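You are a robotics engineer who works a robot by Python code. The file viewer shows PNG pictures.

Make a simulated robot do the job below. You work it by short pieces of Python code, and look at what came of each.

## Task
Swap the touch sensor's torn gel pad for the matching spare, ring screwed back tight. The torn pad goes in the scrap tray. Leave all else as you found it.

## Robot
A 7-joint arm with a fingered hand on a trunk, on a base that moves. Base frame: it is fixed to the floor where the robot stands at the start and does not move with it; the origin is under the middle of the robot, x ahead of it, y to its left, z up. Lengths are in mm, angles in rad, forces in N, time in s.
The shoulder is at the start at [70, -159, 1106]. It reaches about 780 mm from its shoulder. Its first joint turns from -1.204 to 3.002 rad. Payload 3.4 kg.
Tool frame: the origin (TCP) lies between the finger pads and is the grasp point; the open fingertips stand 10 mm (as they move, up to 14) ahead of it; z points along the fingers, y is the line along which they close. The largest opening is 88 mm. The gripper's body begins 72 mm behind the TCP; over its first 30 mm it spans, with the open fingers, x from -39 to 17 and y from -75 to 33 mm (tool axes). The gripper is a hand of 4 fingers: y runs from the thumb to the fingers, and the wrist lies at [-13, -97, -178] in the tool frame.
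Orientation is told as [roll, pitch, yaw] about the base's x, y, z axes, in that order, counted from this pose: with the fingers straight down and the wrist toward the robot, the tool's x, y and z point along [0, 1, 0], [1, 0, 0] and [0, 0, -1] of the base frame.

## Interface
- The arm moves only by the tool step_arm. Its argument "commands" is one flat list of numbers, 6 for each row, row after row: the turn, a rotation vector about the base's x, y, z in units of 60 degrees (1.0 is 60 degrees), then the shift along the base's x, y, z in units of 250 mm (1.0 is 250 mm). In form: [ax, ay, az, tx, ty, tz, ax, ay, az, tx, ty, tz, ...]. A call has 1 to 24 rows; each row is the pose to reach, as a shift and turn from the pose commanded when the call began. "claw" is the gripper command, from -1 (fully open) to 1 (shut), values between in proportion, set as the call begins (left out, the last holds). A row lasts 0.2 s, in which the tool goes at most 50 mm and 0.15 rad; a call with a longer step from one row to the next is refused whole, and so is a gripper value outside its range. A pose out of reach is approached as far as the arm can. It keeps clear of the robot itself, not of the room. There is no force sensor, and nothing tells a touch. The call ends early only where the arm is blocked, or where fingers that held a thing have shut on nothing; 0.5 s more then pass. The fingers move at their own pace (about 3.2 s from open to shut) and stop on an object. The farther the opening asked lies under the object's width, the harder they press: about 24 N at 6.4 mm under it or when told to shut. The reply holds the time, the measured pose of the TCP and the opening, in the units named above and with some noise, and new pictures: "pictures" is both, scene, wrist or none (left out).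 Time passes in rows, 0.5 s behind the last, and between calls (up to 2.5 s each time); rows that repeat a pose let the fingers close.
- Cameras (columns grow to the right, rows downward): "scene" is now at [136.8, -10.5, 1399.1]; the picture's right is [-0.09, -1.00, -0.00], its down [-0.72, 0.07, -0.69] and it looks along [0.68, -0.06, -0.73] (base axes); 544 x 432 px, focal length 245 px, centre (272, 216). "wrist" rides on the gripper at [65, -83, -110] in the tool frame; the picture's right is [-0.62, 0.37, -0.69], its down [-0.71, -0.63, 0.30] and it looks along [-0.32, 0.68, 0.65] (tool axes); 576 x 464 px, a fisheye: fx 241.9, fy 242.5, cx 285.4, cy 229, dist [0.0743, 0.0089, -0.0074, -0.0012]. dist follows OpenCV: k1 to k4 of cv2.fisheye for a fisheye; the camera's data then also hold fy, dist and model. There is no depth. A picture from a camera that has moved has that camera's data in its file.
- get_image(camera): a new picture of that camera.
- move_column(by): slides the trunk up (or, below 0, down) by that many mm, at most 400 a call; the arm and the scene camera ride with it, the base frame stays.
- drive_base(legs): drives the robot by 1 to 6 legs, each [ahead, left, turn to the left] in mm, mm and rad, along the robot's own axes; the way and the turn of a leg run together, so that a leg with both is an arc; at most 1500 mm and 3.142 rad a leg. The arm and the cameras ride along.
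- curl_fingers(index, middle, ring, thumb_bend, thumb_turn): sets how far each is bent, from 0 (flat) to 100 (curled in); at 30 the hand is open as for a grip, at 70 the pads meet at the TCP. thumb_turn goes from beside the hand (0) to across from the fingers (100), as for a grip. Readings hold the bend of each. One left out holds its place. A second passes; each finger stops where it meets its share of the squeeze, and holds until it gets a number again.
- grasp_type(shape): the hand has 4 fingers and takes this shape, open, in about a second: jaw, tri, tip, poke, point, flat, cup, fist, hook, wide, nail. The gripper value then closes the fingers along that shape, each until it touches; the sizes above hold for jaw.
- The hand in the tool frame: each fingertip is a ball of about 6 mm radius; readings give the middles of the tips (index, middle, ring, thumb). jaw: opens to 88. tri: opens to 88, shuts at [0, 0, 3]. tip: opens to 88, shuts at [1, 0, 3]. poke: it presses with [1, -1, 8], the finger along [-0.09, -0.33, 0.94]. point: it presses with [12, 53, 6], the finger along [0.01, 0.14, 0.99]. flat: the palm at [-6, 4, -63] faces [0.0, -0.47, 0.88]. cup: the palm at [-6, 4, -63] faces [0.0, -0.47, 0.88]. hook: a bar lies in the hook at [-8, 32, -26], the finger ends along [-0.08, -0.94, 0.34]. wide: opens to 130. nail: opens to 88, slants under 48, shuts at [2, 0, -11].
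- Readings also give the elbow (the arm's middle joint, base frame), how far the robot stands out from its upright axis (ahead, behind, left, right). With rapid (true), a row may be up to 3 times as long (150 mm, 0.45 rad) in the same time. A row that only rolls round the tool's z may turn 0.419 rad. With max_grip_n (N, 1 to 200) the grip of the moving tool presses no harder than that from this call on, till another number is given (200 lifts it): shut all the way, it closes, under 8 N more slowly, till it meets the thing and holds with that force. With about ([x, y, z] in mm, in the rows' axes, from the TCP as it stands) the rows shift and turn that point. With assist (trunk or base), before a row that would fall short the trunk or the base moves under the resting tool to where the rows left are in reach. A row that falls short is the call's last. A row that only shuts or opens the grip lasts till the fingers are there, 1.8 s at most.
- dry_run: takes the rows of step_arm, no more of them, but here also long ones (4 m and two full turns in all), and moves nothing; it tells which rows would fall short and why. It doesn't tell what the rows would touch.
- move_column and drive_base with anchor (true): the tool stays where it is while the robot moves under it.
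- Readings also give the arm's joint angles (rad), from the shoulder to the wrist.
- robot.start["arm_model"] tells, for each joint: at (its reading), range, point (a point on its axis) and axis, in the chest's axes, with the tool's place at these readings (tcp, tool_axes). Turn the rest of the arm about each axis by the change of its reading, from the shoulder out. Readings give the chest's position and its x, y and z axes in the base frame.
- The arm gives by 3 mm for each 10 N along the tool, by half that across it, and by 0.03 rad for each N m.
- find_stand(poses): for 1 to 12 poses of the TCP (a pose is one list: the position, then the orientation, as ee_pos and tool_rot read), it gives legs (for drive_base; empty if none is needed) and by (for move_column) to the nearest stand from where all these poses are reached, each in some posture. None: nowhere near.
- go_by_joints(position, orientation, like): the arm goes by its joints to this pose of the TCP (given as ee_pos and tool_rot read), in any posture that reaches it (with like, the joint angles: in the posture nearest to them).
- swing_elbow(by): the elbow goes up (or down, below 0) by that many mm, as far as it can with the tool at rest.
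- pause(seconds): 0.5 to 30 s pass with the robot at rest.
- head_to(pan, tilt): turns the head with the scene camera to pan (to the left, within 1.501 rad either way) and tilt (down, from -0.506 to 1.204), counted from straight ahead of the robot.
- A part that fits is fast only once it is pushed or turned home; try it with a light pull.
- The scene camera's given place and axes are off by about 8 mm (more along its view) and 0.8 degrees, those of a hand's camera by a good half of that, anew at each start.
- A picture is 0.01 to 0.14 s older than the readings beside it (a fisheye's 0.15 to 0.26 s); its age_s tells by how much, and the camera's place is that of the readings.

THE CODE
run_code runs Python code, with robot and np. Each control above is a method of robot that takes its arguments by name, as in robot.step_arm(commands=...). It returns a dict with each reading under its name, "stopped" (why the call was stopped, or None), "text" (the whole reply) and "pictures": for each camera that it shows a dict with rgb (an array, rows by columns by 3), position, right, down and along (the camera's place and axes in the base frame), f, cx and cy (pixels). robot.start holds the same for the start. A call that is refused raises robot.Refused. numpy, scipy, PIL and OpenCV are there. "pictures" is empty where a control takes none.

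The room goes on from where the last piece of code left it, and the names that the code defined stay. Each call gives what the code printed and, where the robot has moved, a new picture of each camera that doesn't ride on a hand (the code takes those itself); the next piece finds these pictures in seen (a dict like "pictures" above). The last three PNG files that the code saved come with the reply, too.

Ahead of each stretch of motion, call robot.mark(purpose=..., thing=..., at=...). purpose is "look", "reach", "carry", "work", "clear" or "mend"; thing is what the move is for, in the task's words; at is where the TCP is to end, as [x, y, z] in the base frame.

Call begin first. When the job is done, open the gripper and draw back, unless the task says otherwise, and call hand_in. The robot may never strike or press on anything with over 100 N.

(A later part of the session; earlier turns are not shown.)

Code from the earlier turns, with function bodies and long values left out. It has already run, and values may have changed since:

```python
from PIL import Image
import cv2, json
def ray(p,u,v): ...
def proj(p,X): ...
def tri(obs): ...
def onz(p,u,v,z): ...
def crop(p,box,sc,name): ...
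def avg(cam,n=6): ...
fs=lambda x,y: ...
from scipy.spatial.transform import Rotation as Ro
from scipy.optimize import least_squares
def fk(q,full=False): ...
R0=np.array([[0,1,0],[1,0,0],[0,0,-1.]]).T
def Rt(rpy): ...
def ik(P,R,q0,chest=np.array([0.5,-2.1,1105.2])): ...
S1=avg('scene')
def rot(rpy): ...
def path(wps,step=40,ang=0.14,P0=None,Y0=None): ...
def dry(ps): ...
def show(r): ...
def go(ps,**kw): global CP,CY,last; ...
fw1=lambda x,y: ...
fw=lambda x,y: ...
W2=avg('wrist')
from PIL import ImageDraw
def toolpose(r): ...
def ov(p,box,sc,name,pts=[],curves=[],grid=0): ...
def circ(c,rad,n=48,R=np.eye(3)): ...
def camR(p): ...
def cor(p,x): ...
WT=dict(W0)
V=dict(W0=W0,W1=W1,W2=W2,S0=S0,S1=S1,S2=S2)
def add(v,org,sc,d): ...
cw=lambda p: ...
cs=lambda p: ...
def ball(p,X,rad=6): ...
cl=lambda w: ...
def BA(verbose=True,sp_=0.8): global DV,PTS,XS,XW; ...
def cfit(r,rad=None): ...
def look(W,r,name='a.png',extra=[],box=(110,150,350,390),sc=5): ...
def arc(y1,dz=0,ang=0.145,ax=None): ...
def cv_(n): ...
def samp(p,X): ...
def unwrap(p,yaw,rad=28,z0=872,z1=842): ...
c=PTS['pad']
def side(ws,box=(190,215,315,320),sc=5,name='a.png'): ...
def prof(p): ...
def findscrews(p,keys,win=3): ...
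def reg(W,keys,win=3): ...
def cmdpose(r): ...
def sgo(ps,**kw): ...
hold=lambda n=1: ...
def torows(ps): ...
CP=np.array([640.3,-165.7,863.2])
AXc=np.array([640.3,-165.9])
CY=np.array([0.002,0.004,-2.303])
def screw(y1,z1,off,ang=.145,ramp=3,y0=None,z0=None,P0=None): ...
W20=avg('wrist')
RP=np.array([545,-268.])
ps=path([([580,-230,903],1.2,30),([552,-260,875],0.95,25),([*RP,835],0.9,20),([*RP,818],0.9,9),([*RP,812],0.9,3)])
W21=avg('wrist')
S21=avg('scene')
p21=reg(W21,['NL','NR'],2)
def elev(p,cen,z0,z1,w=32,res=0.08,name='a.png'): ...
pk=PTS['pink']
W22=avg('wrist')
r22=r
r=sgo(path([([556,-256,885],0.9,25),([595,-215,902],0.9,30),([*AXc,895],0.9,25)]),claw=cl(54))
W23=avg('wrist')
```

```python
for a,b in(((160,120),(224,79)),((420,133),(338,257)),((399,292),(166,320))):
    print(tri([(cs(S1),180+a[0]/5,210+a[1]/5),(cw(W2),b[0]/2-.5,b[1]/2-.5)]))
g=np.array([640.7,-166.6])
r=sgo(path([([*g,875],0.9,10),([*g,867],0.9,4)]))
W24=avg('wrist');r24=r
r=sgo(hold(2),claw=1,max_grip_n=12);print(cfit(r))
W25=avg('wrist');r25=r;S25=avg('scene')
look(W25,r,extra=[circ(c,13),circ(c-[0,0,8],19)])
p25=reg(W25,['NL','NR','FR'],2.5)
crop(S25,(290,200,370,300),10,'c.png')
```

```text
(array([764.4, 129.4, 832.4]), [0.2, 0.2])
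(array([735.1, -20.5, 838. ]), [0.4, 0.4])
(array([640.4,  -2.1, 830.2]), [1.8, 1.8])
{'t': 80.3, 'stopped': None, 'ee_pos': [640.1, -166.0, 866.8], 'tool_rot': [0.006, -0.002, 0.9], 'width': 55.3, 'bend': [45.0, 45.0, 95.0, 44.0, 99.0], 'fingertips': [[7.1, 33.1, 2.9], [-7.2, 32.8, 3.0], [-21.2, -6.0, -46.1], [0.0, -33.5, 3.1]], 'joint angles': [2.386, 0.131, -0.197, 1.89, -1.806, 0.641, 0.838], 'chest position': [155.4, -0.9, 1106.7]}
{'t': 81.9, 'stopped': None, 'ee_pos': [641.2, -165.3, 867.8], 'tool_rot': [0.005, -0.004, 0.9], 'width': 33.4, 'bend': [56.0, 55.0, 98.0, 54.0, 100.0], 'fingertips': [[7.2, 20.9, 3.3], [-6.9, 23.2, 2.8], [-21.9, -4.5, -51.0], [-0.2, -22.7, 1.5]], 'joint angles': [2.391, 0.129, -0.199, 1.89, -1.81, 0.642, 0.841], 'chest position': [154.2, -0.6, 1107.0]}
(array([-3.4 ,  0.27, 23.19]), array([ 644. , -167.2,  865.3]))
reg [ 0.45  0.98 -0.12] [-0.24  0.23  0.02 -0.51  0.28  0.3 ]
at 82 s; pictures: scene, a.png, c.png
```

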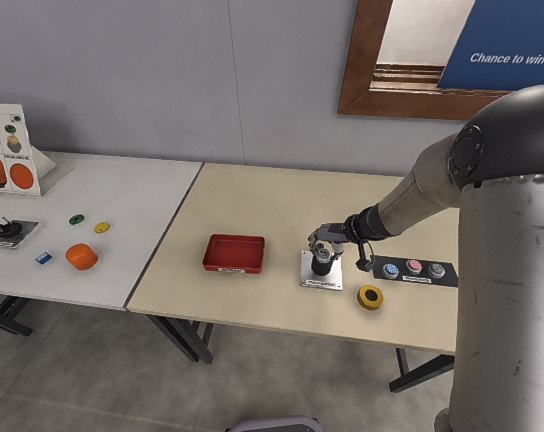

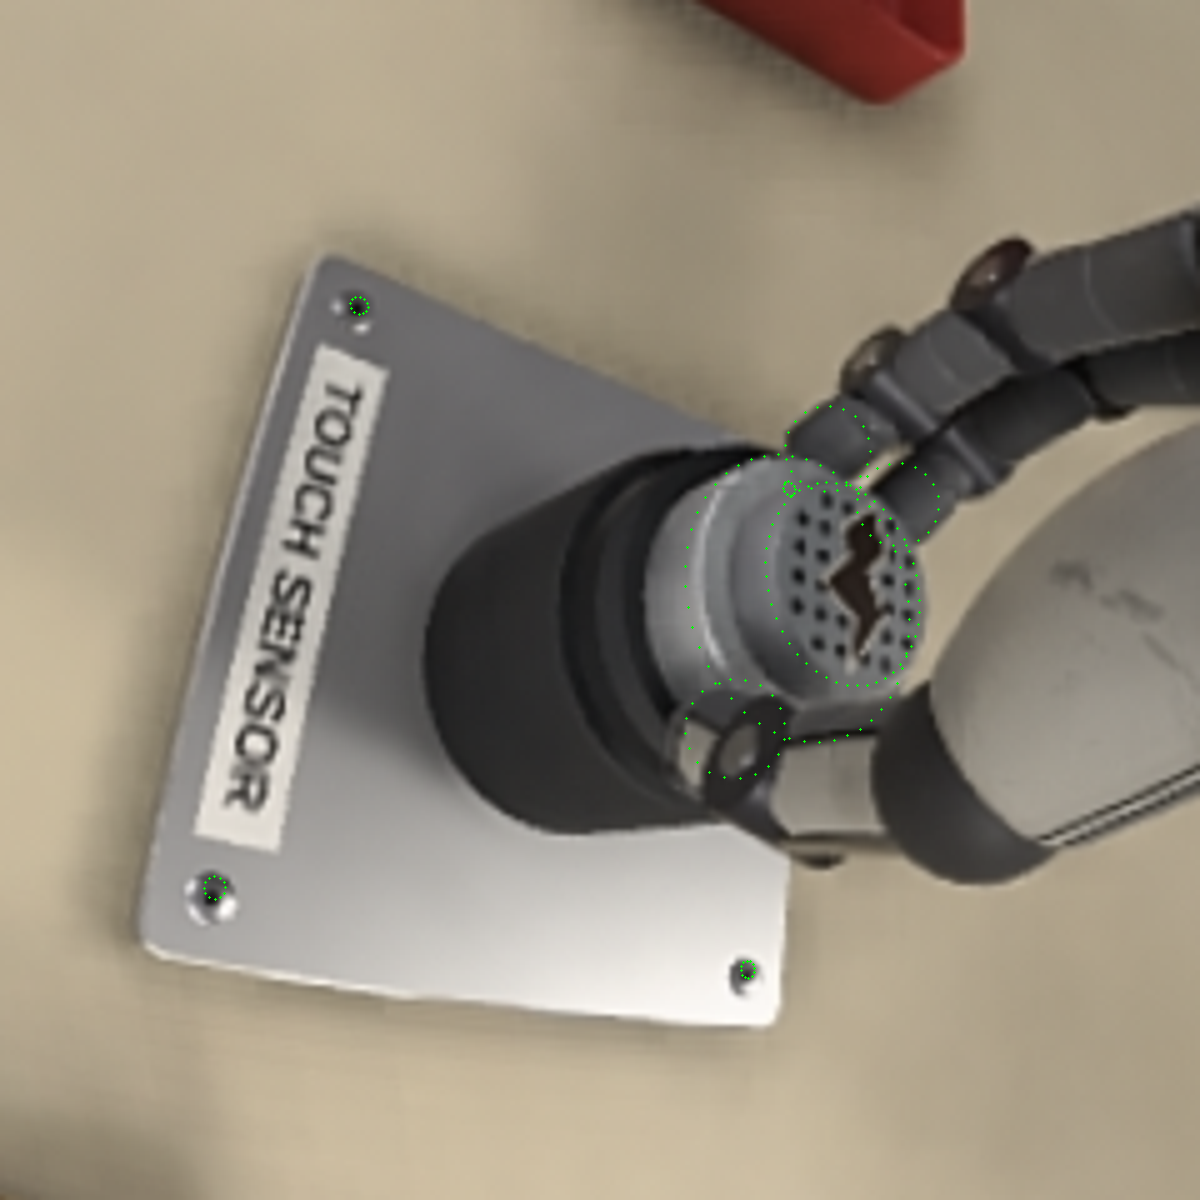

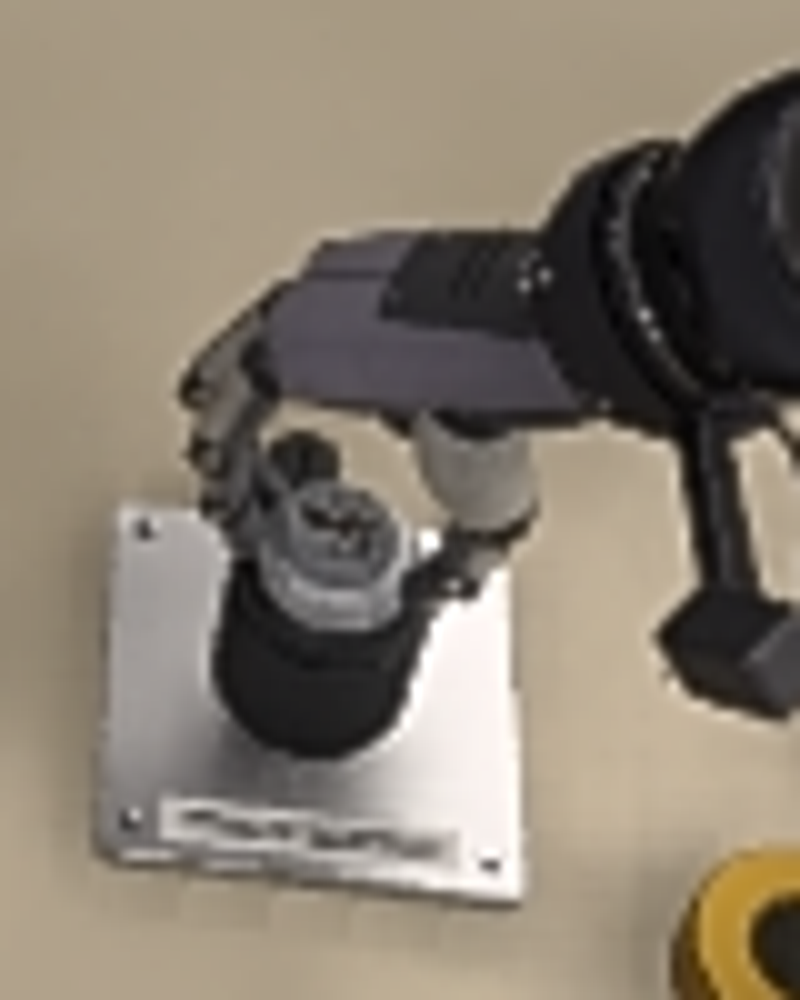

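```python
robot.mark(purpose='carry',thing='torn gel pad',at=[700,62,817])
r=sgo(path([([*g,877],0.9,3.4),([*g,902],0.9,9)]))
W26=avg('wrist');r26=r;S26=avg('scene')
look(W26,r,extra=[circ([*c[:2],858],23)])
crop(S26,(290,200,370,300),10,'c.png')
```

```text
{'t': 83.7, 'stopped': None, 'ee_pos': [641.5, -166.7, 902.4], 'tool_rot': [0.006, -0.002, 0.9], 'width': 30.0, 'bend': [57.0, 57.0, 100.0, 55.0, 100.0], 'fingertips': [[6.7, 20.2, 2.8], [-7.1, 20.0, 2.8], [-21.0, -4.0, -54.2], [-0.2, -22.7, 1.5]], 'joint angles': [2.478, 0.068, -0.244, 1.906, -1.871, 0.709, 0.953], 'chest position': [154.6, -1.0, 1106.9]}
at 84 s; pictures: scene, a.png, c.png
```

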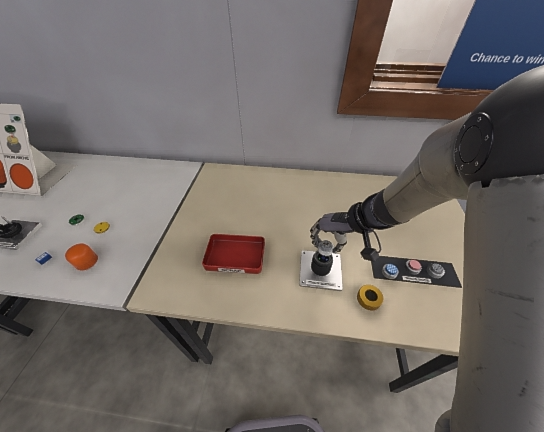

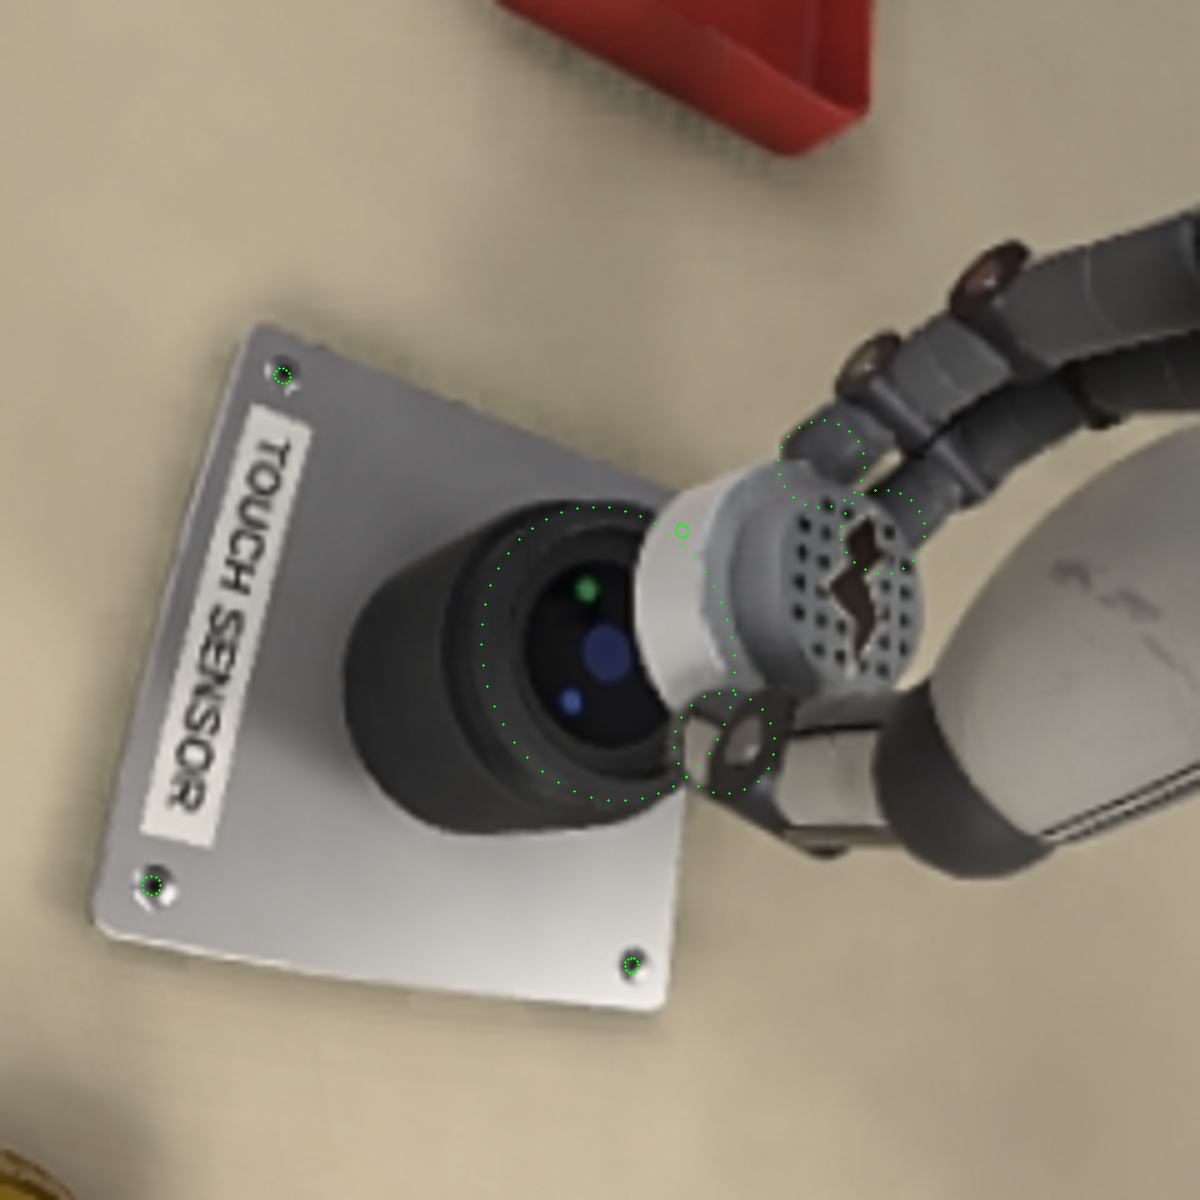

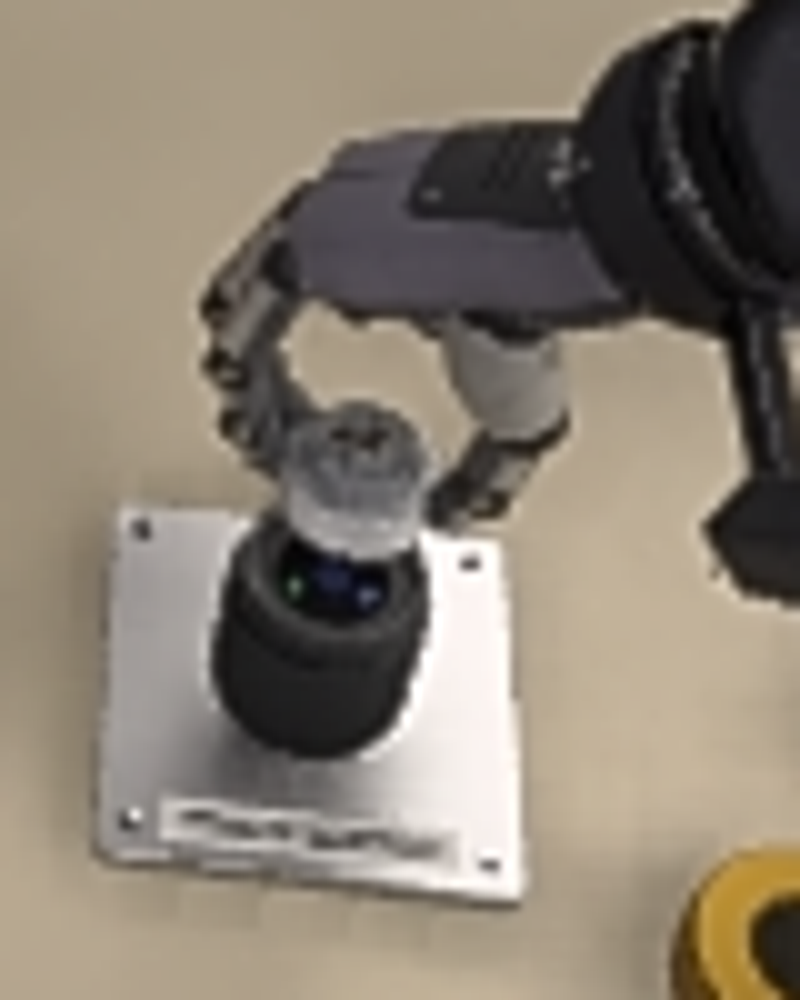

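```python
TP=np.array([698,55.])
r=sgo(path([([655,-110,902],0.95,25),([688,20,885],1.1,35),([*TP,860],1.15,22),([*TP,828],1.15,16),([*TP,818],1.15,5)]));print(r['elbow'])
W27=avg('wrist');r27=r;S27=avg('scene')
look(W27,r,box=(0,0,576,464),sc=2)
crop(S27,(190,190,350,300),8,'c.png')
```

```text
{'t': 86.9, 'stopped': None, 'ee_pos': [699.4, 56.2, 818.6], 'tool_rot': [0.008, -0.001, 1.151], 'width': 30.9, 'bend': [57.0, 57.0, 100.0, 55.0, 100.0], 'fingertips': [[6.7, 20.2, 2.8], [-7.6, 19.5, 3.9], [-20.6, -4.1, -55.0], [-0.2, -22.7, 1.5]], 'joint angles': [2.056, -0.192, 0.175, 1.393, -2.033, 0.49, 1.267], 'chest position': [155.1, -0.7, 1108.4]}
[479.0, -100.5, 1209.0]
at 87 s; pictures: scene, a.png, c.png
```

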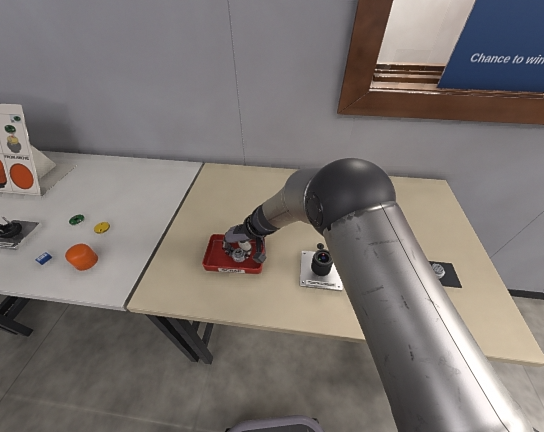

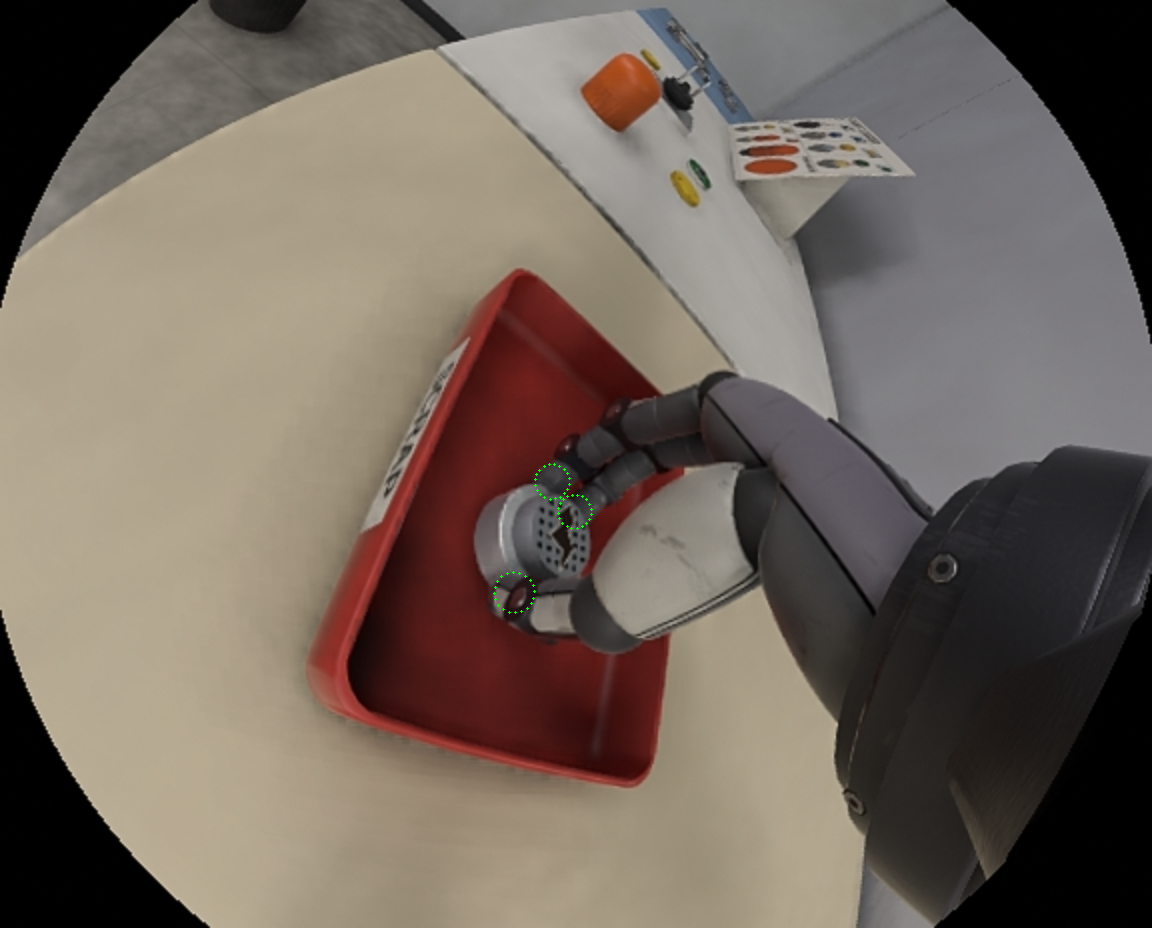

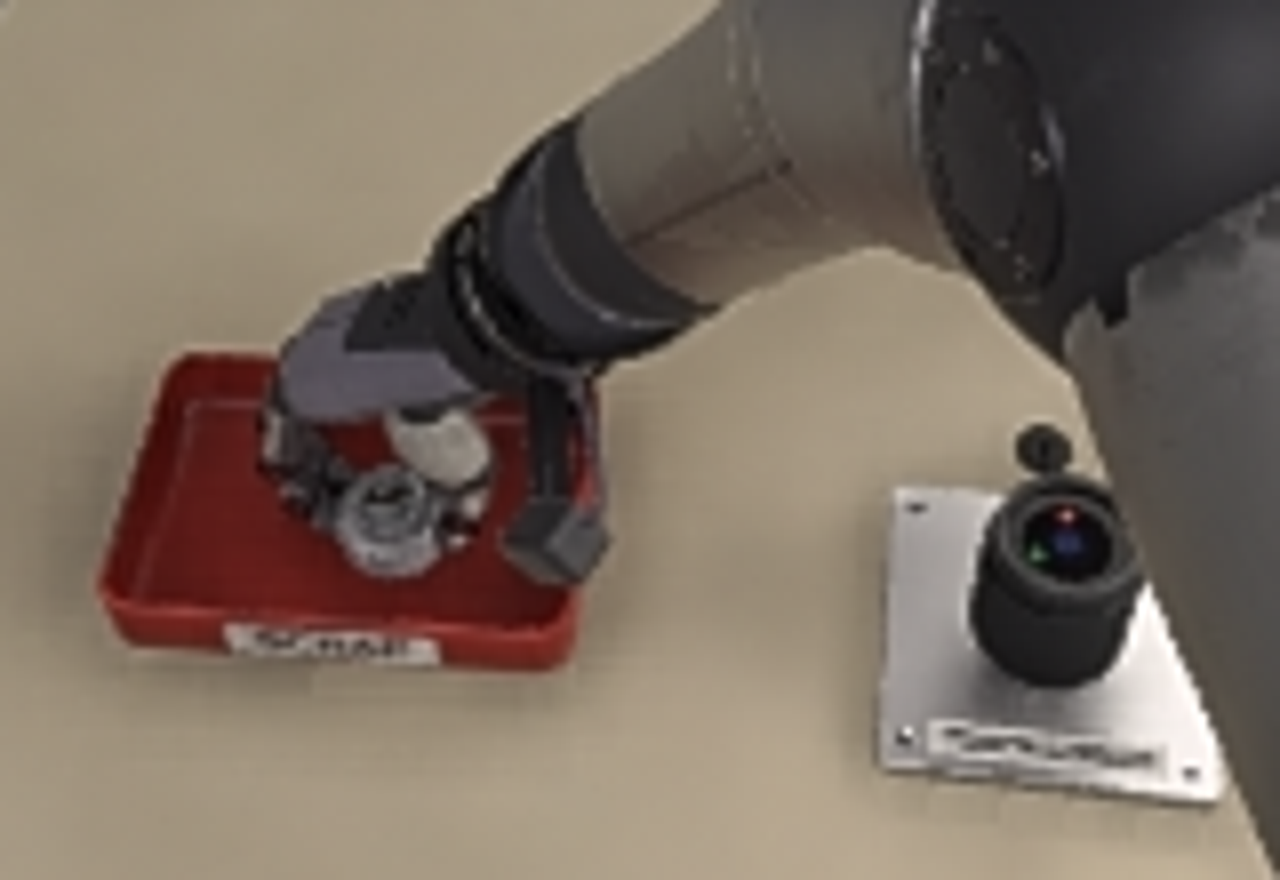

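```python
GP=PTS['grey'][:2].copy()
robot.mark(purpose='clear',thing='torn gel pad',at=[698,55,865])
r=sgo([(CP-[0,0,1],CY.copy())]*2+path([([*TP,865],1.15,16)],P0=CP-[0,0,1]),claw=cl(54))
robot.mark(purpose='reach',thing='matching spare gel pad',at=[598,-464,816])
ps=path([([690,15,900],1.1,28),([670,-90,912],0.95,40),([630,-300,905],0.55,45),([603,-440,875],0.25,40),([*GP,848],0.2,20)])
r=sgo(ps);print(r['elbow'])
W28=avg('wrist');r28=r;S28=avg('scene')
look(W28,r,extra=[circ([*GP,824.5],13),circ([*GP,816.5],19)]+[circ(PTS[k],1,8) for k in('mFL','mFR','mNL','mNR')],box=(110,110,350,390),sc=5)
```

```text
{'t': 88.3, 'stopped': None, 'ee_pos': [696.6, 54.7, 863.7], 'tool_rot': [0.008, 0.0, 1.151], 'width': 53.5, 'bend': [46.0, 46.0, 95.0, 45.0, 99.0], 'fingertips': [[7.3, 32.1, 2.7], [-7.4, 31.9, 2.4], [-21.0, -6.8, -47.7], [-0.6, -33.4, 2.9]], 'joint angles': [2.19, -0.206, 0.168, 1.456, -2.072, 0.545, 1.358], 'chest position': [155.1, -0.8, 1108.2]}
{'t': 92.0, 'stopped': None, 'ee_pos': [597.3, -465.3, 849.0], 'tool_rot': [0.008, 0.001, 0.2], 'width': 53.3, 'bend': [46.0, 46.0, 95.0, 45.0, 99.0], 'fingertips': [[7.3, 32.1, 2.7], [-7.4, 31.9, 2.4], [-21.0, -6.8, -47.7], [-0.6, -33.4, 2.9]], 'joint angles': [2.433, 0.696, -0.595, 1.567, -2.039, 0.599, 1.122], 'chest position': [155.0, -2.0, 1107.6]}
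[376.6, -350.2, 1248.5]
at 92 s; pictures: scene, a.png
```

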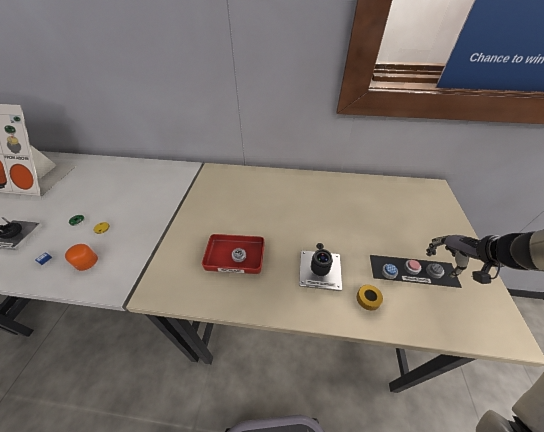

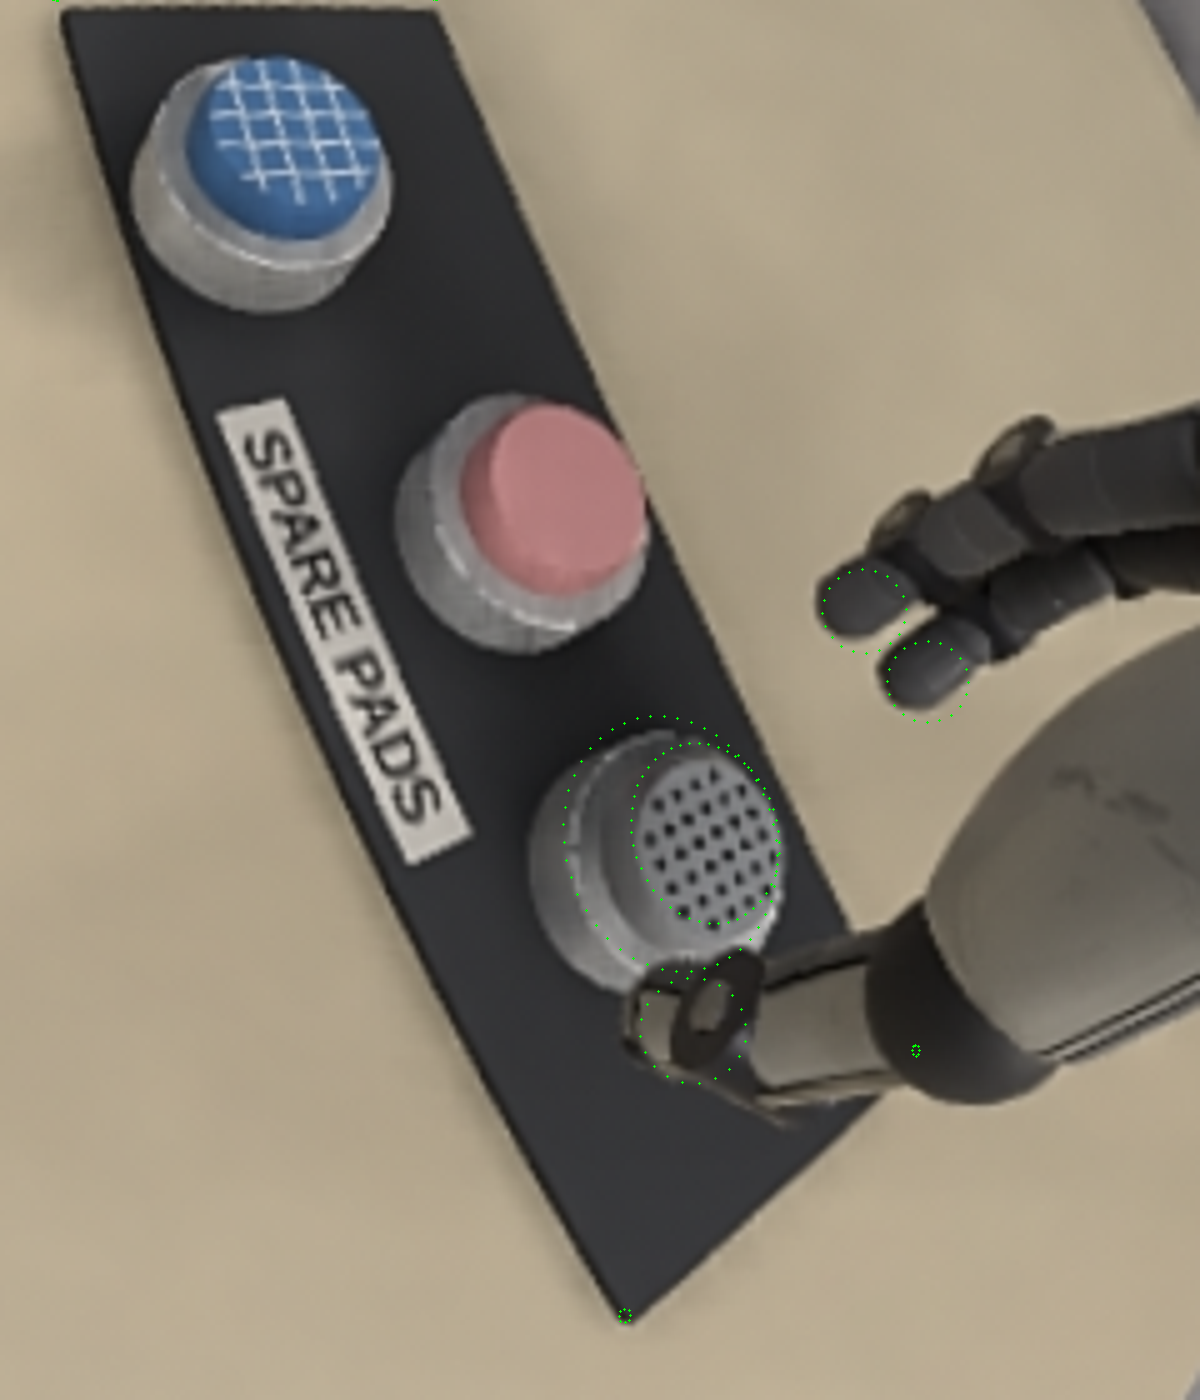

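```python
prs=[(globals()['W%d'%i],globals()['r%d'%i]) for i in range(3,29)]
pp=np.array([toolpose(b)[1].T@(a['position']-toolpose(b)[0]) for a,b in prs]);print(pp.mean(0),pp.std(0))
Rct=Ro.from_matrix([toolpose(b)[1].T@camR(a) for a,b in prs]).mean().as_matrix();Pct=pp.mean(0)
WT['position']=Pct;WT['right'],WT['down'],WT['along']=Rct.T
def tcp_of(p):
    # tool pose from a corrected camera
    t=cor(WT,XW);R=camR(p)@camR(t).T;return p['position']-R@t['position'],R
V['W28']=W28
add('W28',(110,110),5,dict(grey=(711,849),pink=(567,488),mNR=(629,1328),mNL=(60,9),mFL=(438,10)))
V['W23']=W23
add('W23',(110,150),5,dict(NL=(309,368),NR=(176,895),FR=(666,973)))
BA();c=PTS['pad']
for n in('W23','W28'):
    P,R=tcp_of(cv_(n));print(P.round(1),Ro.from_matrix(R@R0.T).as_euler('xyz').round(4))
def top(p,cen,w=25,res=0.08,name='a.png',rads=()):
    X,Y=np.meshgrid(np.arange(w,-w,-res),np.arange(w,-w,-res),indexing='ij')
    u=samp(p,np.stack([cen[0]+X,cen[1]+Y,0*X+cen[2]],-1))
    im=Image.fromarray((255*(np.clip(u,0,255)/255)**.6).astype(np.uint8));D=ImageDraw.Draw(im);m=w/res
    D.line([m-8,m,m+8,m],fill='red');D.line([m,m-8,m,m+8],fill='red')
    for q in rads:D.ellipse([m-q/res,m-q/res,m+q/res,m+q/res],outline='red')
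    return np.array(im)
p26=reg(W26,['NL','NR','FR'],2.5)
Image.fromarray(np.hstack([top(cv_('W28'),PTS['grey'],rads=[13]),top(cv_('W23'),c,rads=[13])])).save('a.png')
Image.fromarray(np.hstack([top(p26,[*c[:2],z],rads=rr,w=28) for z,rr in((858,[20,23]),(854,[15,4]))])).save('b.png')
```

```text
[  65.18157559  -82.53916657 -108.45936126] [1.18776653 0.71853934 0.65601832]
W [ 4.8004  1.4515 -6.9579 -0.0028  0.0007  0.0082] [0.6873 0.5103 0.8279 0.0022 0.0025 0.0018]
S [-1.5582  0.5739 13.2731 -0.006  -0.0087  0.0049]
FL [ 690.4 -130.3  808.9] [0.5 0.5 0.9]
FR [ 670.3 -220.   808.6] [0.5 0.5 0.9]
NL [ 600.8 -110.2  808.9] [0.5 0.5 0.9]
NR [ 580.4 -199.7  808.6] [0.5 0.4 0.9]
grey [ 597.6 -465.1  825.6] [0.9 0.6 1.1]
mFL [ 670.1 -316.6  802.7] [0.7 0.5 1. ]
mFR [ 620.5 -529.8  803.1] [1.  0.8 1. ]
mNL [ 597.8 -300.3  802.8] [0.6 0.5 1. ]
mNR [ 548.9 -513.9  802.7] [0.9 0.7 1. ]
pad [ 640.3 -166.3  875.5] [0.4 0.4 0.9]
pink [ 614.3 -411.7  825. ] [0.8 0.6 1. ]
rms 0.1540242146389926 tips [ 1.4 -0.   0.   0.2 -0.3  0.4 -0.1  0.1  0.1  0. ]
{'S0': array([ 0.1, -0.1,  0. ]), 'S1': array([-0.1,  0. , -0. ]), 'S2': array([-0. ,  0.1,  0. ]), 'W0': array([-0.2,  0.1,  0.2]), 'W1': array([-0. , -0.7,  0. ]), 'W2': array([-0.3, -0.3, -0.2]), 'W23': array([-0. , -0.2,  0.2]), 'W28': array([0.3, 1.3, 0.5]), 'W3': array([0. , 0.3, 0.9]), 'W4': array([ 0.4,  0. , -0.7]), 'W5': array([-0.1, -0.1, -0.6]), 'W6': array([ 0.1, -0.1, -0.3])}
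[ 640.  -165.   894.1] [0.0059 0.0001 0.9011]
[ 599.  -462.5  848.3] [ 0.0082 -0.0003  0.2041]
reg [-0.34 -0.17 -0.41] [-0.15  0.3  -0.11 -0.45  0.26  0.24]
at 92 s; pictures: a.png, b.png
```

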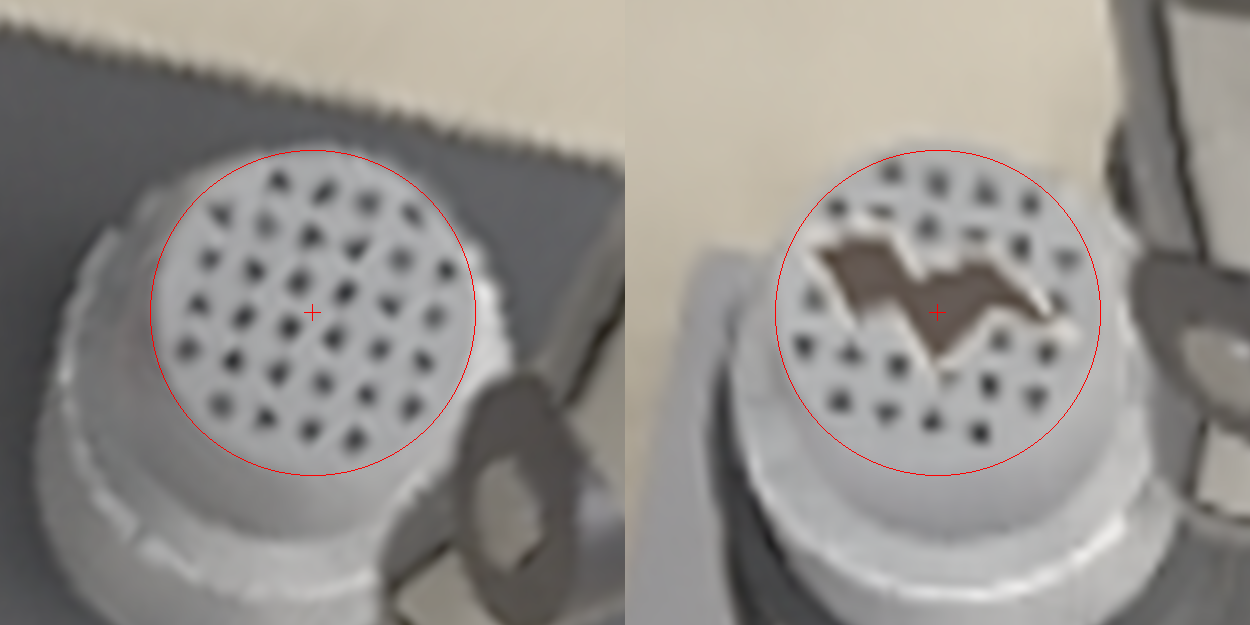

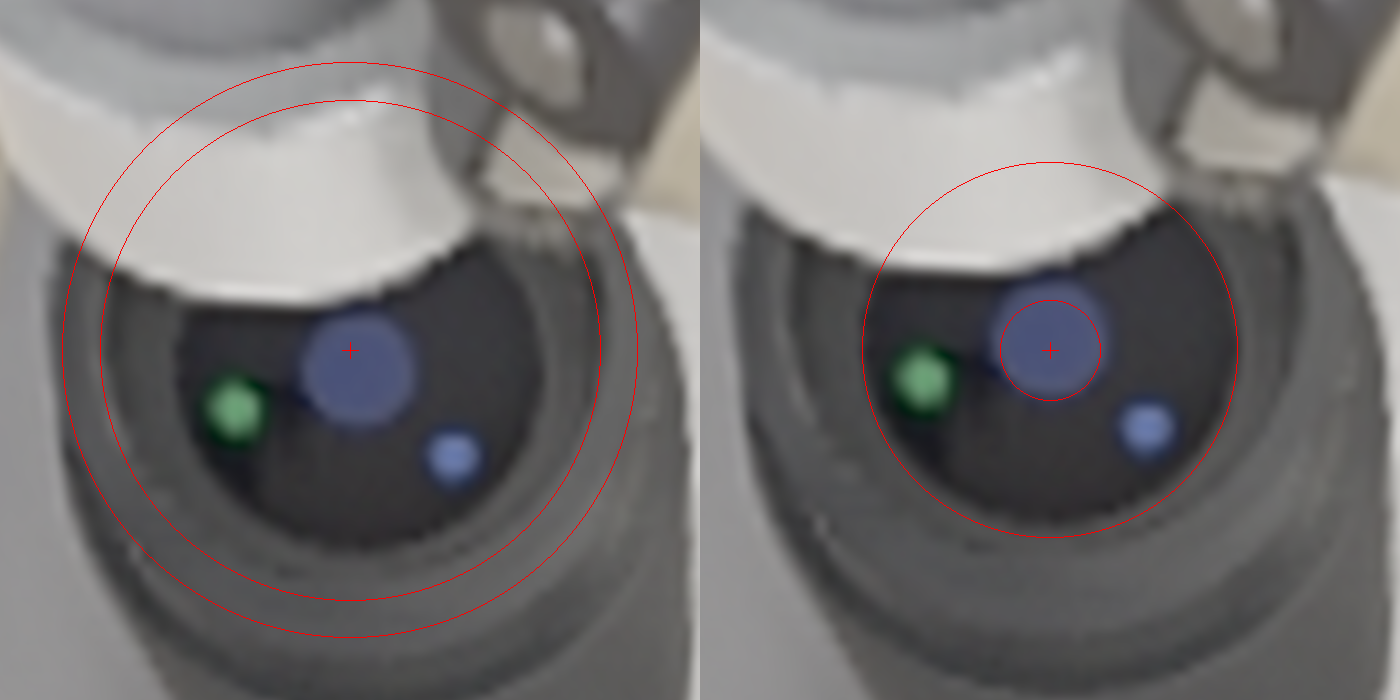

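```python
from scipy.ndimage import gaussian_laplace,maximum_filter
GR=np.array([(i-2.5,j-2.5) for i in range(6) for j in range(6) if not(i in(0,5) and j in(0,5))])
def dots(p,X,rad=24):
    u,v=proj(p,X)[0];u0,v0=int(u)-32,int(v)-32
    g=p['rgb'][v0:v0+64,u0:u0+64].astype(float).mean(2);g=cv2.resize(g,None,fx=8,fy=8,interpolation=cv2.INTER_CUBIC)
    L=gaussian_laplace(g,9)*81;m=(L==maximum_filter(L,17))&(L>14)
    d=(np.argwhere(m)[:,::-1]+.5)/8-.5+[u0,v0];return d[np.hypot(*(d-[u,v]).T)<rad]
def gridfit(p,X,yaw,pitch=3.8,free='pitch'):
    D=dots(p,X);X=np.array(X,float)
    def pts(x):
        R=Ro.from_euler('zxy',[x[3],x[4],x[5]]).as_matrix();return x[:3]+np.c_[GR*x[6],np.zeros(len(GR))]@R.T
    x0=np.r_[X,yaw,0,0,pitch]
    idx={'pitch':[0,1,3,6],'z':[0,1,2,3],'xy':[0,1,3],'all':[0,1,2,3,4,5]}[free];x=x0.copy()
    for th in(2.5,1.5,.8,.6):
        U_=proj(p,pts(x));d=np.linalg.norm(U_[:,None]-D[None],axis=2);j=d.argmin(1);ok=d.min(1)<th
        def f(y):
            z=x.copy();z[idx]=y;return (proj(p,pts(z))[ok]-D[j[ok]]).ravel()
        s=least_squares(f,x[idx],x_scale='jac');x[idx]=s.x
    print(free,x.round(3),ok.sum(),np.std(s.fun).round(2));return x
for n in('W2','W3','W4','W5','W6','W23'): gridfit(cv_(n),c,-.225)
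for fr in('pitch','z','all'):gridfit(cv_('W28'),PTS['grey'],-.225,free=fr)
```

```text
pitch [ 640.845 -166.884  875.472   -0.223    0.       0.       3.786] 23 0.17
pitch [ 640.557 -166.861  875.472   -0.221    0.       0.       3.797] 23 0.17
pitch [ 641.033 -167.12   875.472   -0.224    0.       0.       3.804] 22 0.14
pitch [ 640.891 -165.85   875.472   -0.219    0.       0.       3.748] 24 0.15
pitch [ 639.717 -166.199  875.472   -0.219    0.       0.       3.748] 23 0.14
pitch [ 641.131 -166.186  875.472   -0.221    0.       0.       3.807] 23 0.13
pitch [ 597.751 -465.471  825.645   -0.247    0.       0.       3.713] 32 0.09
z [ 599.996 -466.56   822.397   -0.247    0.       0.       3.8  ] 32 0.09
all [ 600.136 -466.629  822.194   -0.246    0.002   -0.006    3.8  ] 32 0.09
at 92 s; pictures: none, as the robot has not moved
```

```python
g=GP+[-.6,-2.9]
r=sgo(path([([*g,836],0.2,12),([*g,822],0.2,7),([*g,816.2],0.2,3)]))
W29=avg('wrist');r29=r
r=sgo(hold(2),claw=1,max_grip_n=12);print(cfit(r))
W30=avg('wrist');r30=r
def inhand(W):
    # camera in an upright hand frame: x = tool y, y = tool x, z up
    t=cor(WT,XW);q=dict(W);q['position']=R0@t['position'];q['right'],q['down'],q['along']=(R0@camR(t)).T;return q
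side([W29,W30,W26],sc=4,box=(200,200,330,340))
for W in(W29,W30):
    for fr in('z','all'):gridfit(inhand(W),[0,0,8.5],-.45,3.75,fr)
```

```text
{'t': 93.5, 'stopped': None, 'ee_pos': [598.3, -467.0, 816.8], 'tool_rot': [0.007, 0.001, 0.2], 'width': 53.3, 'bend': [46.0, 46.0, 95.0, 45.0, 99.0], 'fingertips': [[7.3, 32.1, 2.7], [-7.4, 31.9, 2.4], [-21.0, -6.8, -47.7], [-0.6, -33.4, 2.9]], 'joint angles': [2.354, 0.78, -0.513, 1.518, -2.039, 0.553, 1.07], 'chest position': [154.8, -1.8, 1107.6]}
{'t': 95.5, 'stopped': None, 'ee_pos': [598.4, -466.9, 816.7], 'tool_rot': [0.007, 0.001, 0.2], 'width': 31.1, 'bend': [57.0, 58.0, 99.0, 55.0, 100.0], 'fingertips': [[7.7, 20.1, 3.7], [-7.8, 21.2, 3.1], [-21.6, -5.3, -52.4], [0.4, -22.5, 2.2]], 'joint angles': [2.354, 0.78, -0.513, 1.518, -2.039, 0.552, 1.07], 'chest position': [154.9, -1.7, 1107.6]}
(array([-1.53, -0.24, 22.34]), array([ 598.5, -468.4,  813.7]))
z [ 0.685  1.565  8.908 -0.448  0.     0.     3.75 ] 32 0.09
all [-4.087  4.801 14.663 -0.49   0.287  0.083  3.75 ] 8 0.22
z [-0.661  1.024 10.396 -0.442  0.     0.     3.75 ] 32 0.1
all [-0.46   0.879 10.149 -0.446 -0.016  0.002  3.75 ] 32 0.08
at 95 s; pictures: scene, a.png
```

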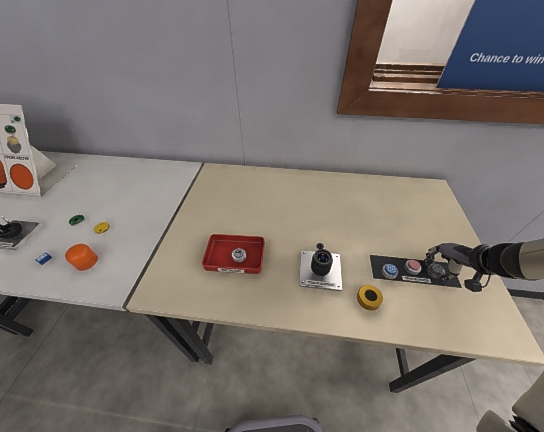

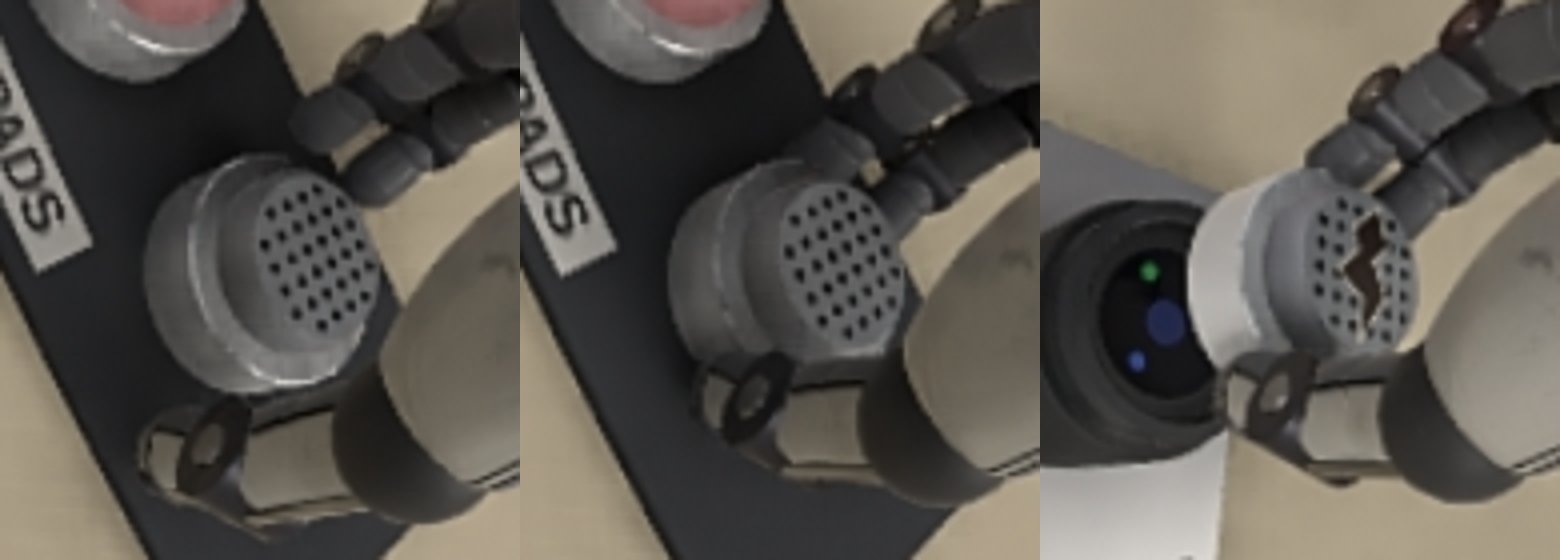

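```python
robot.mark(purpose='carry',thing='matching spare gel pad',at=[640,-166,866])
AXc=np.array([640.4,-166.2])
ps=path([([*g,826],0.2,5),([*g,862],0.25,18),([606,-420,895],0.55,28,.148),([636,-190,898],1.65,35,.148),([*AXc,888],1.8,14),([*AXc,878],1.8,5)])
r=sgo(ps);print(r['elbow'])
W31=avg('wrist');r31=r;S31=avg('scene')
look(W31,r,extra=[circ([*c[:2],858.5],23),circ([*c[:2],808.7],26)])
p31=reg(W31,['NL','NR','FR'],2.5)
P,R=tcp_of(p31);print(P.round(1),Ro.from_matrix(R@R0.T).as_euler('xyz').round(4))
for fr in('z','all'):gridfit(inhand(W31),[-.6,1,10.3],-.44,3.75,fr)
crop(S31,(290,200,370,300),10,'c.png')
```

```text
{'t': 99.7, 'stopped': None, 'ee_pos': [642.5, -168.5, 877.1], 'tool_rot': [0.005, -0.004, 1.798], 'width': 30.6, 'bend': [57.0, 58.0, 100.0, 55.0, 100.0], 'fingertips': [[7.0, 19.9, 3.8], [-6.9, 20.1, 2.9], [-21.7, -3.7, -55.3], [-1.7, -23.2, 1.4]], 'joint angles': [2.22, 0.164, -0.138, 1.461, -2.494, 1.159, 0.735], 'chest position': [155.4, -1.3, 1107.6]}
[459.6, -210.1, 1252.2]
reg [-0.81 -0.35  1.11] [-0.16 -0.05 -0.13 -0.2   0.25  0.18]
[ 640.8 -168.1  879.2] [ 0.0063 -0.0034  1.8003]
z [-0.974  1.098 10.831 -0.451  0.     0.     3.75 ] 32 0.16
all [-0.603  0.831 10.377 -0.461 -0.033  0.007  3.75 ] 32 0.09
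at 100 s; pictures: scene, a.png, c.png
```

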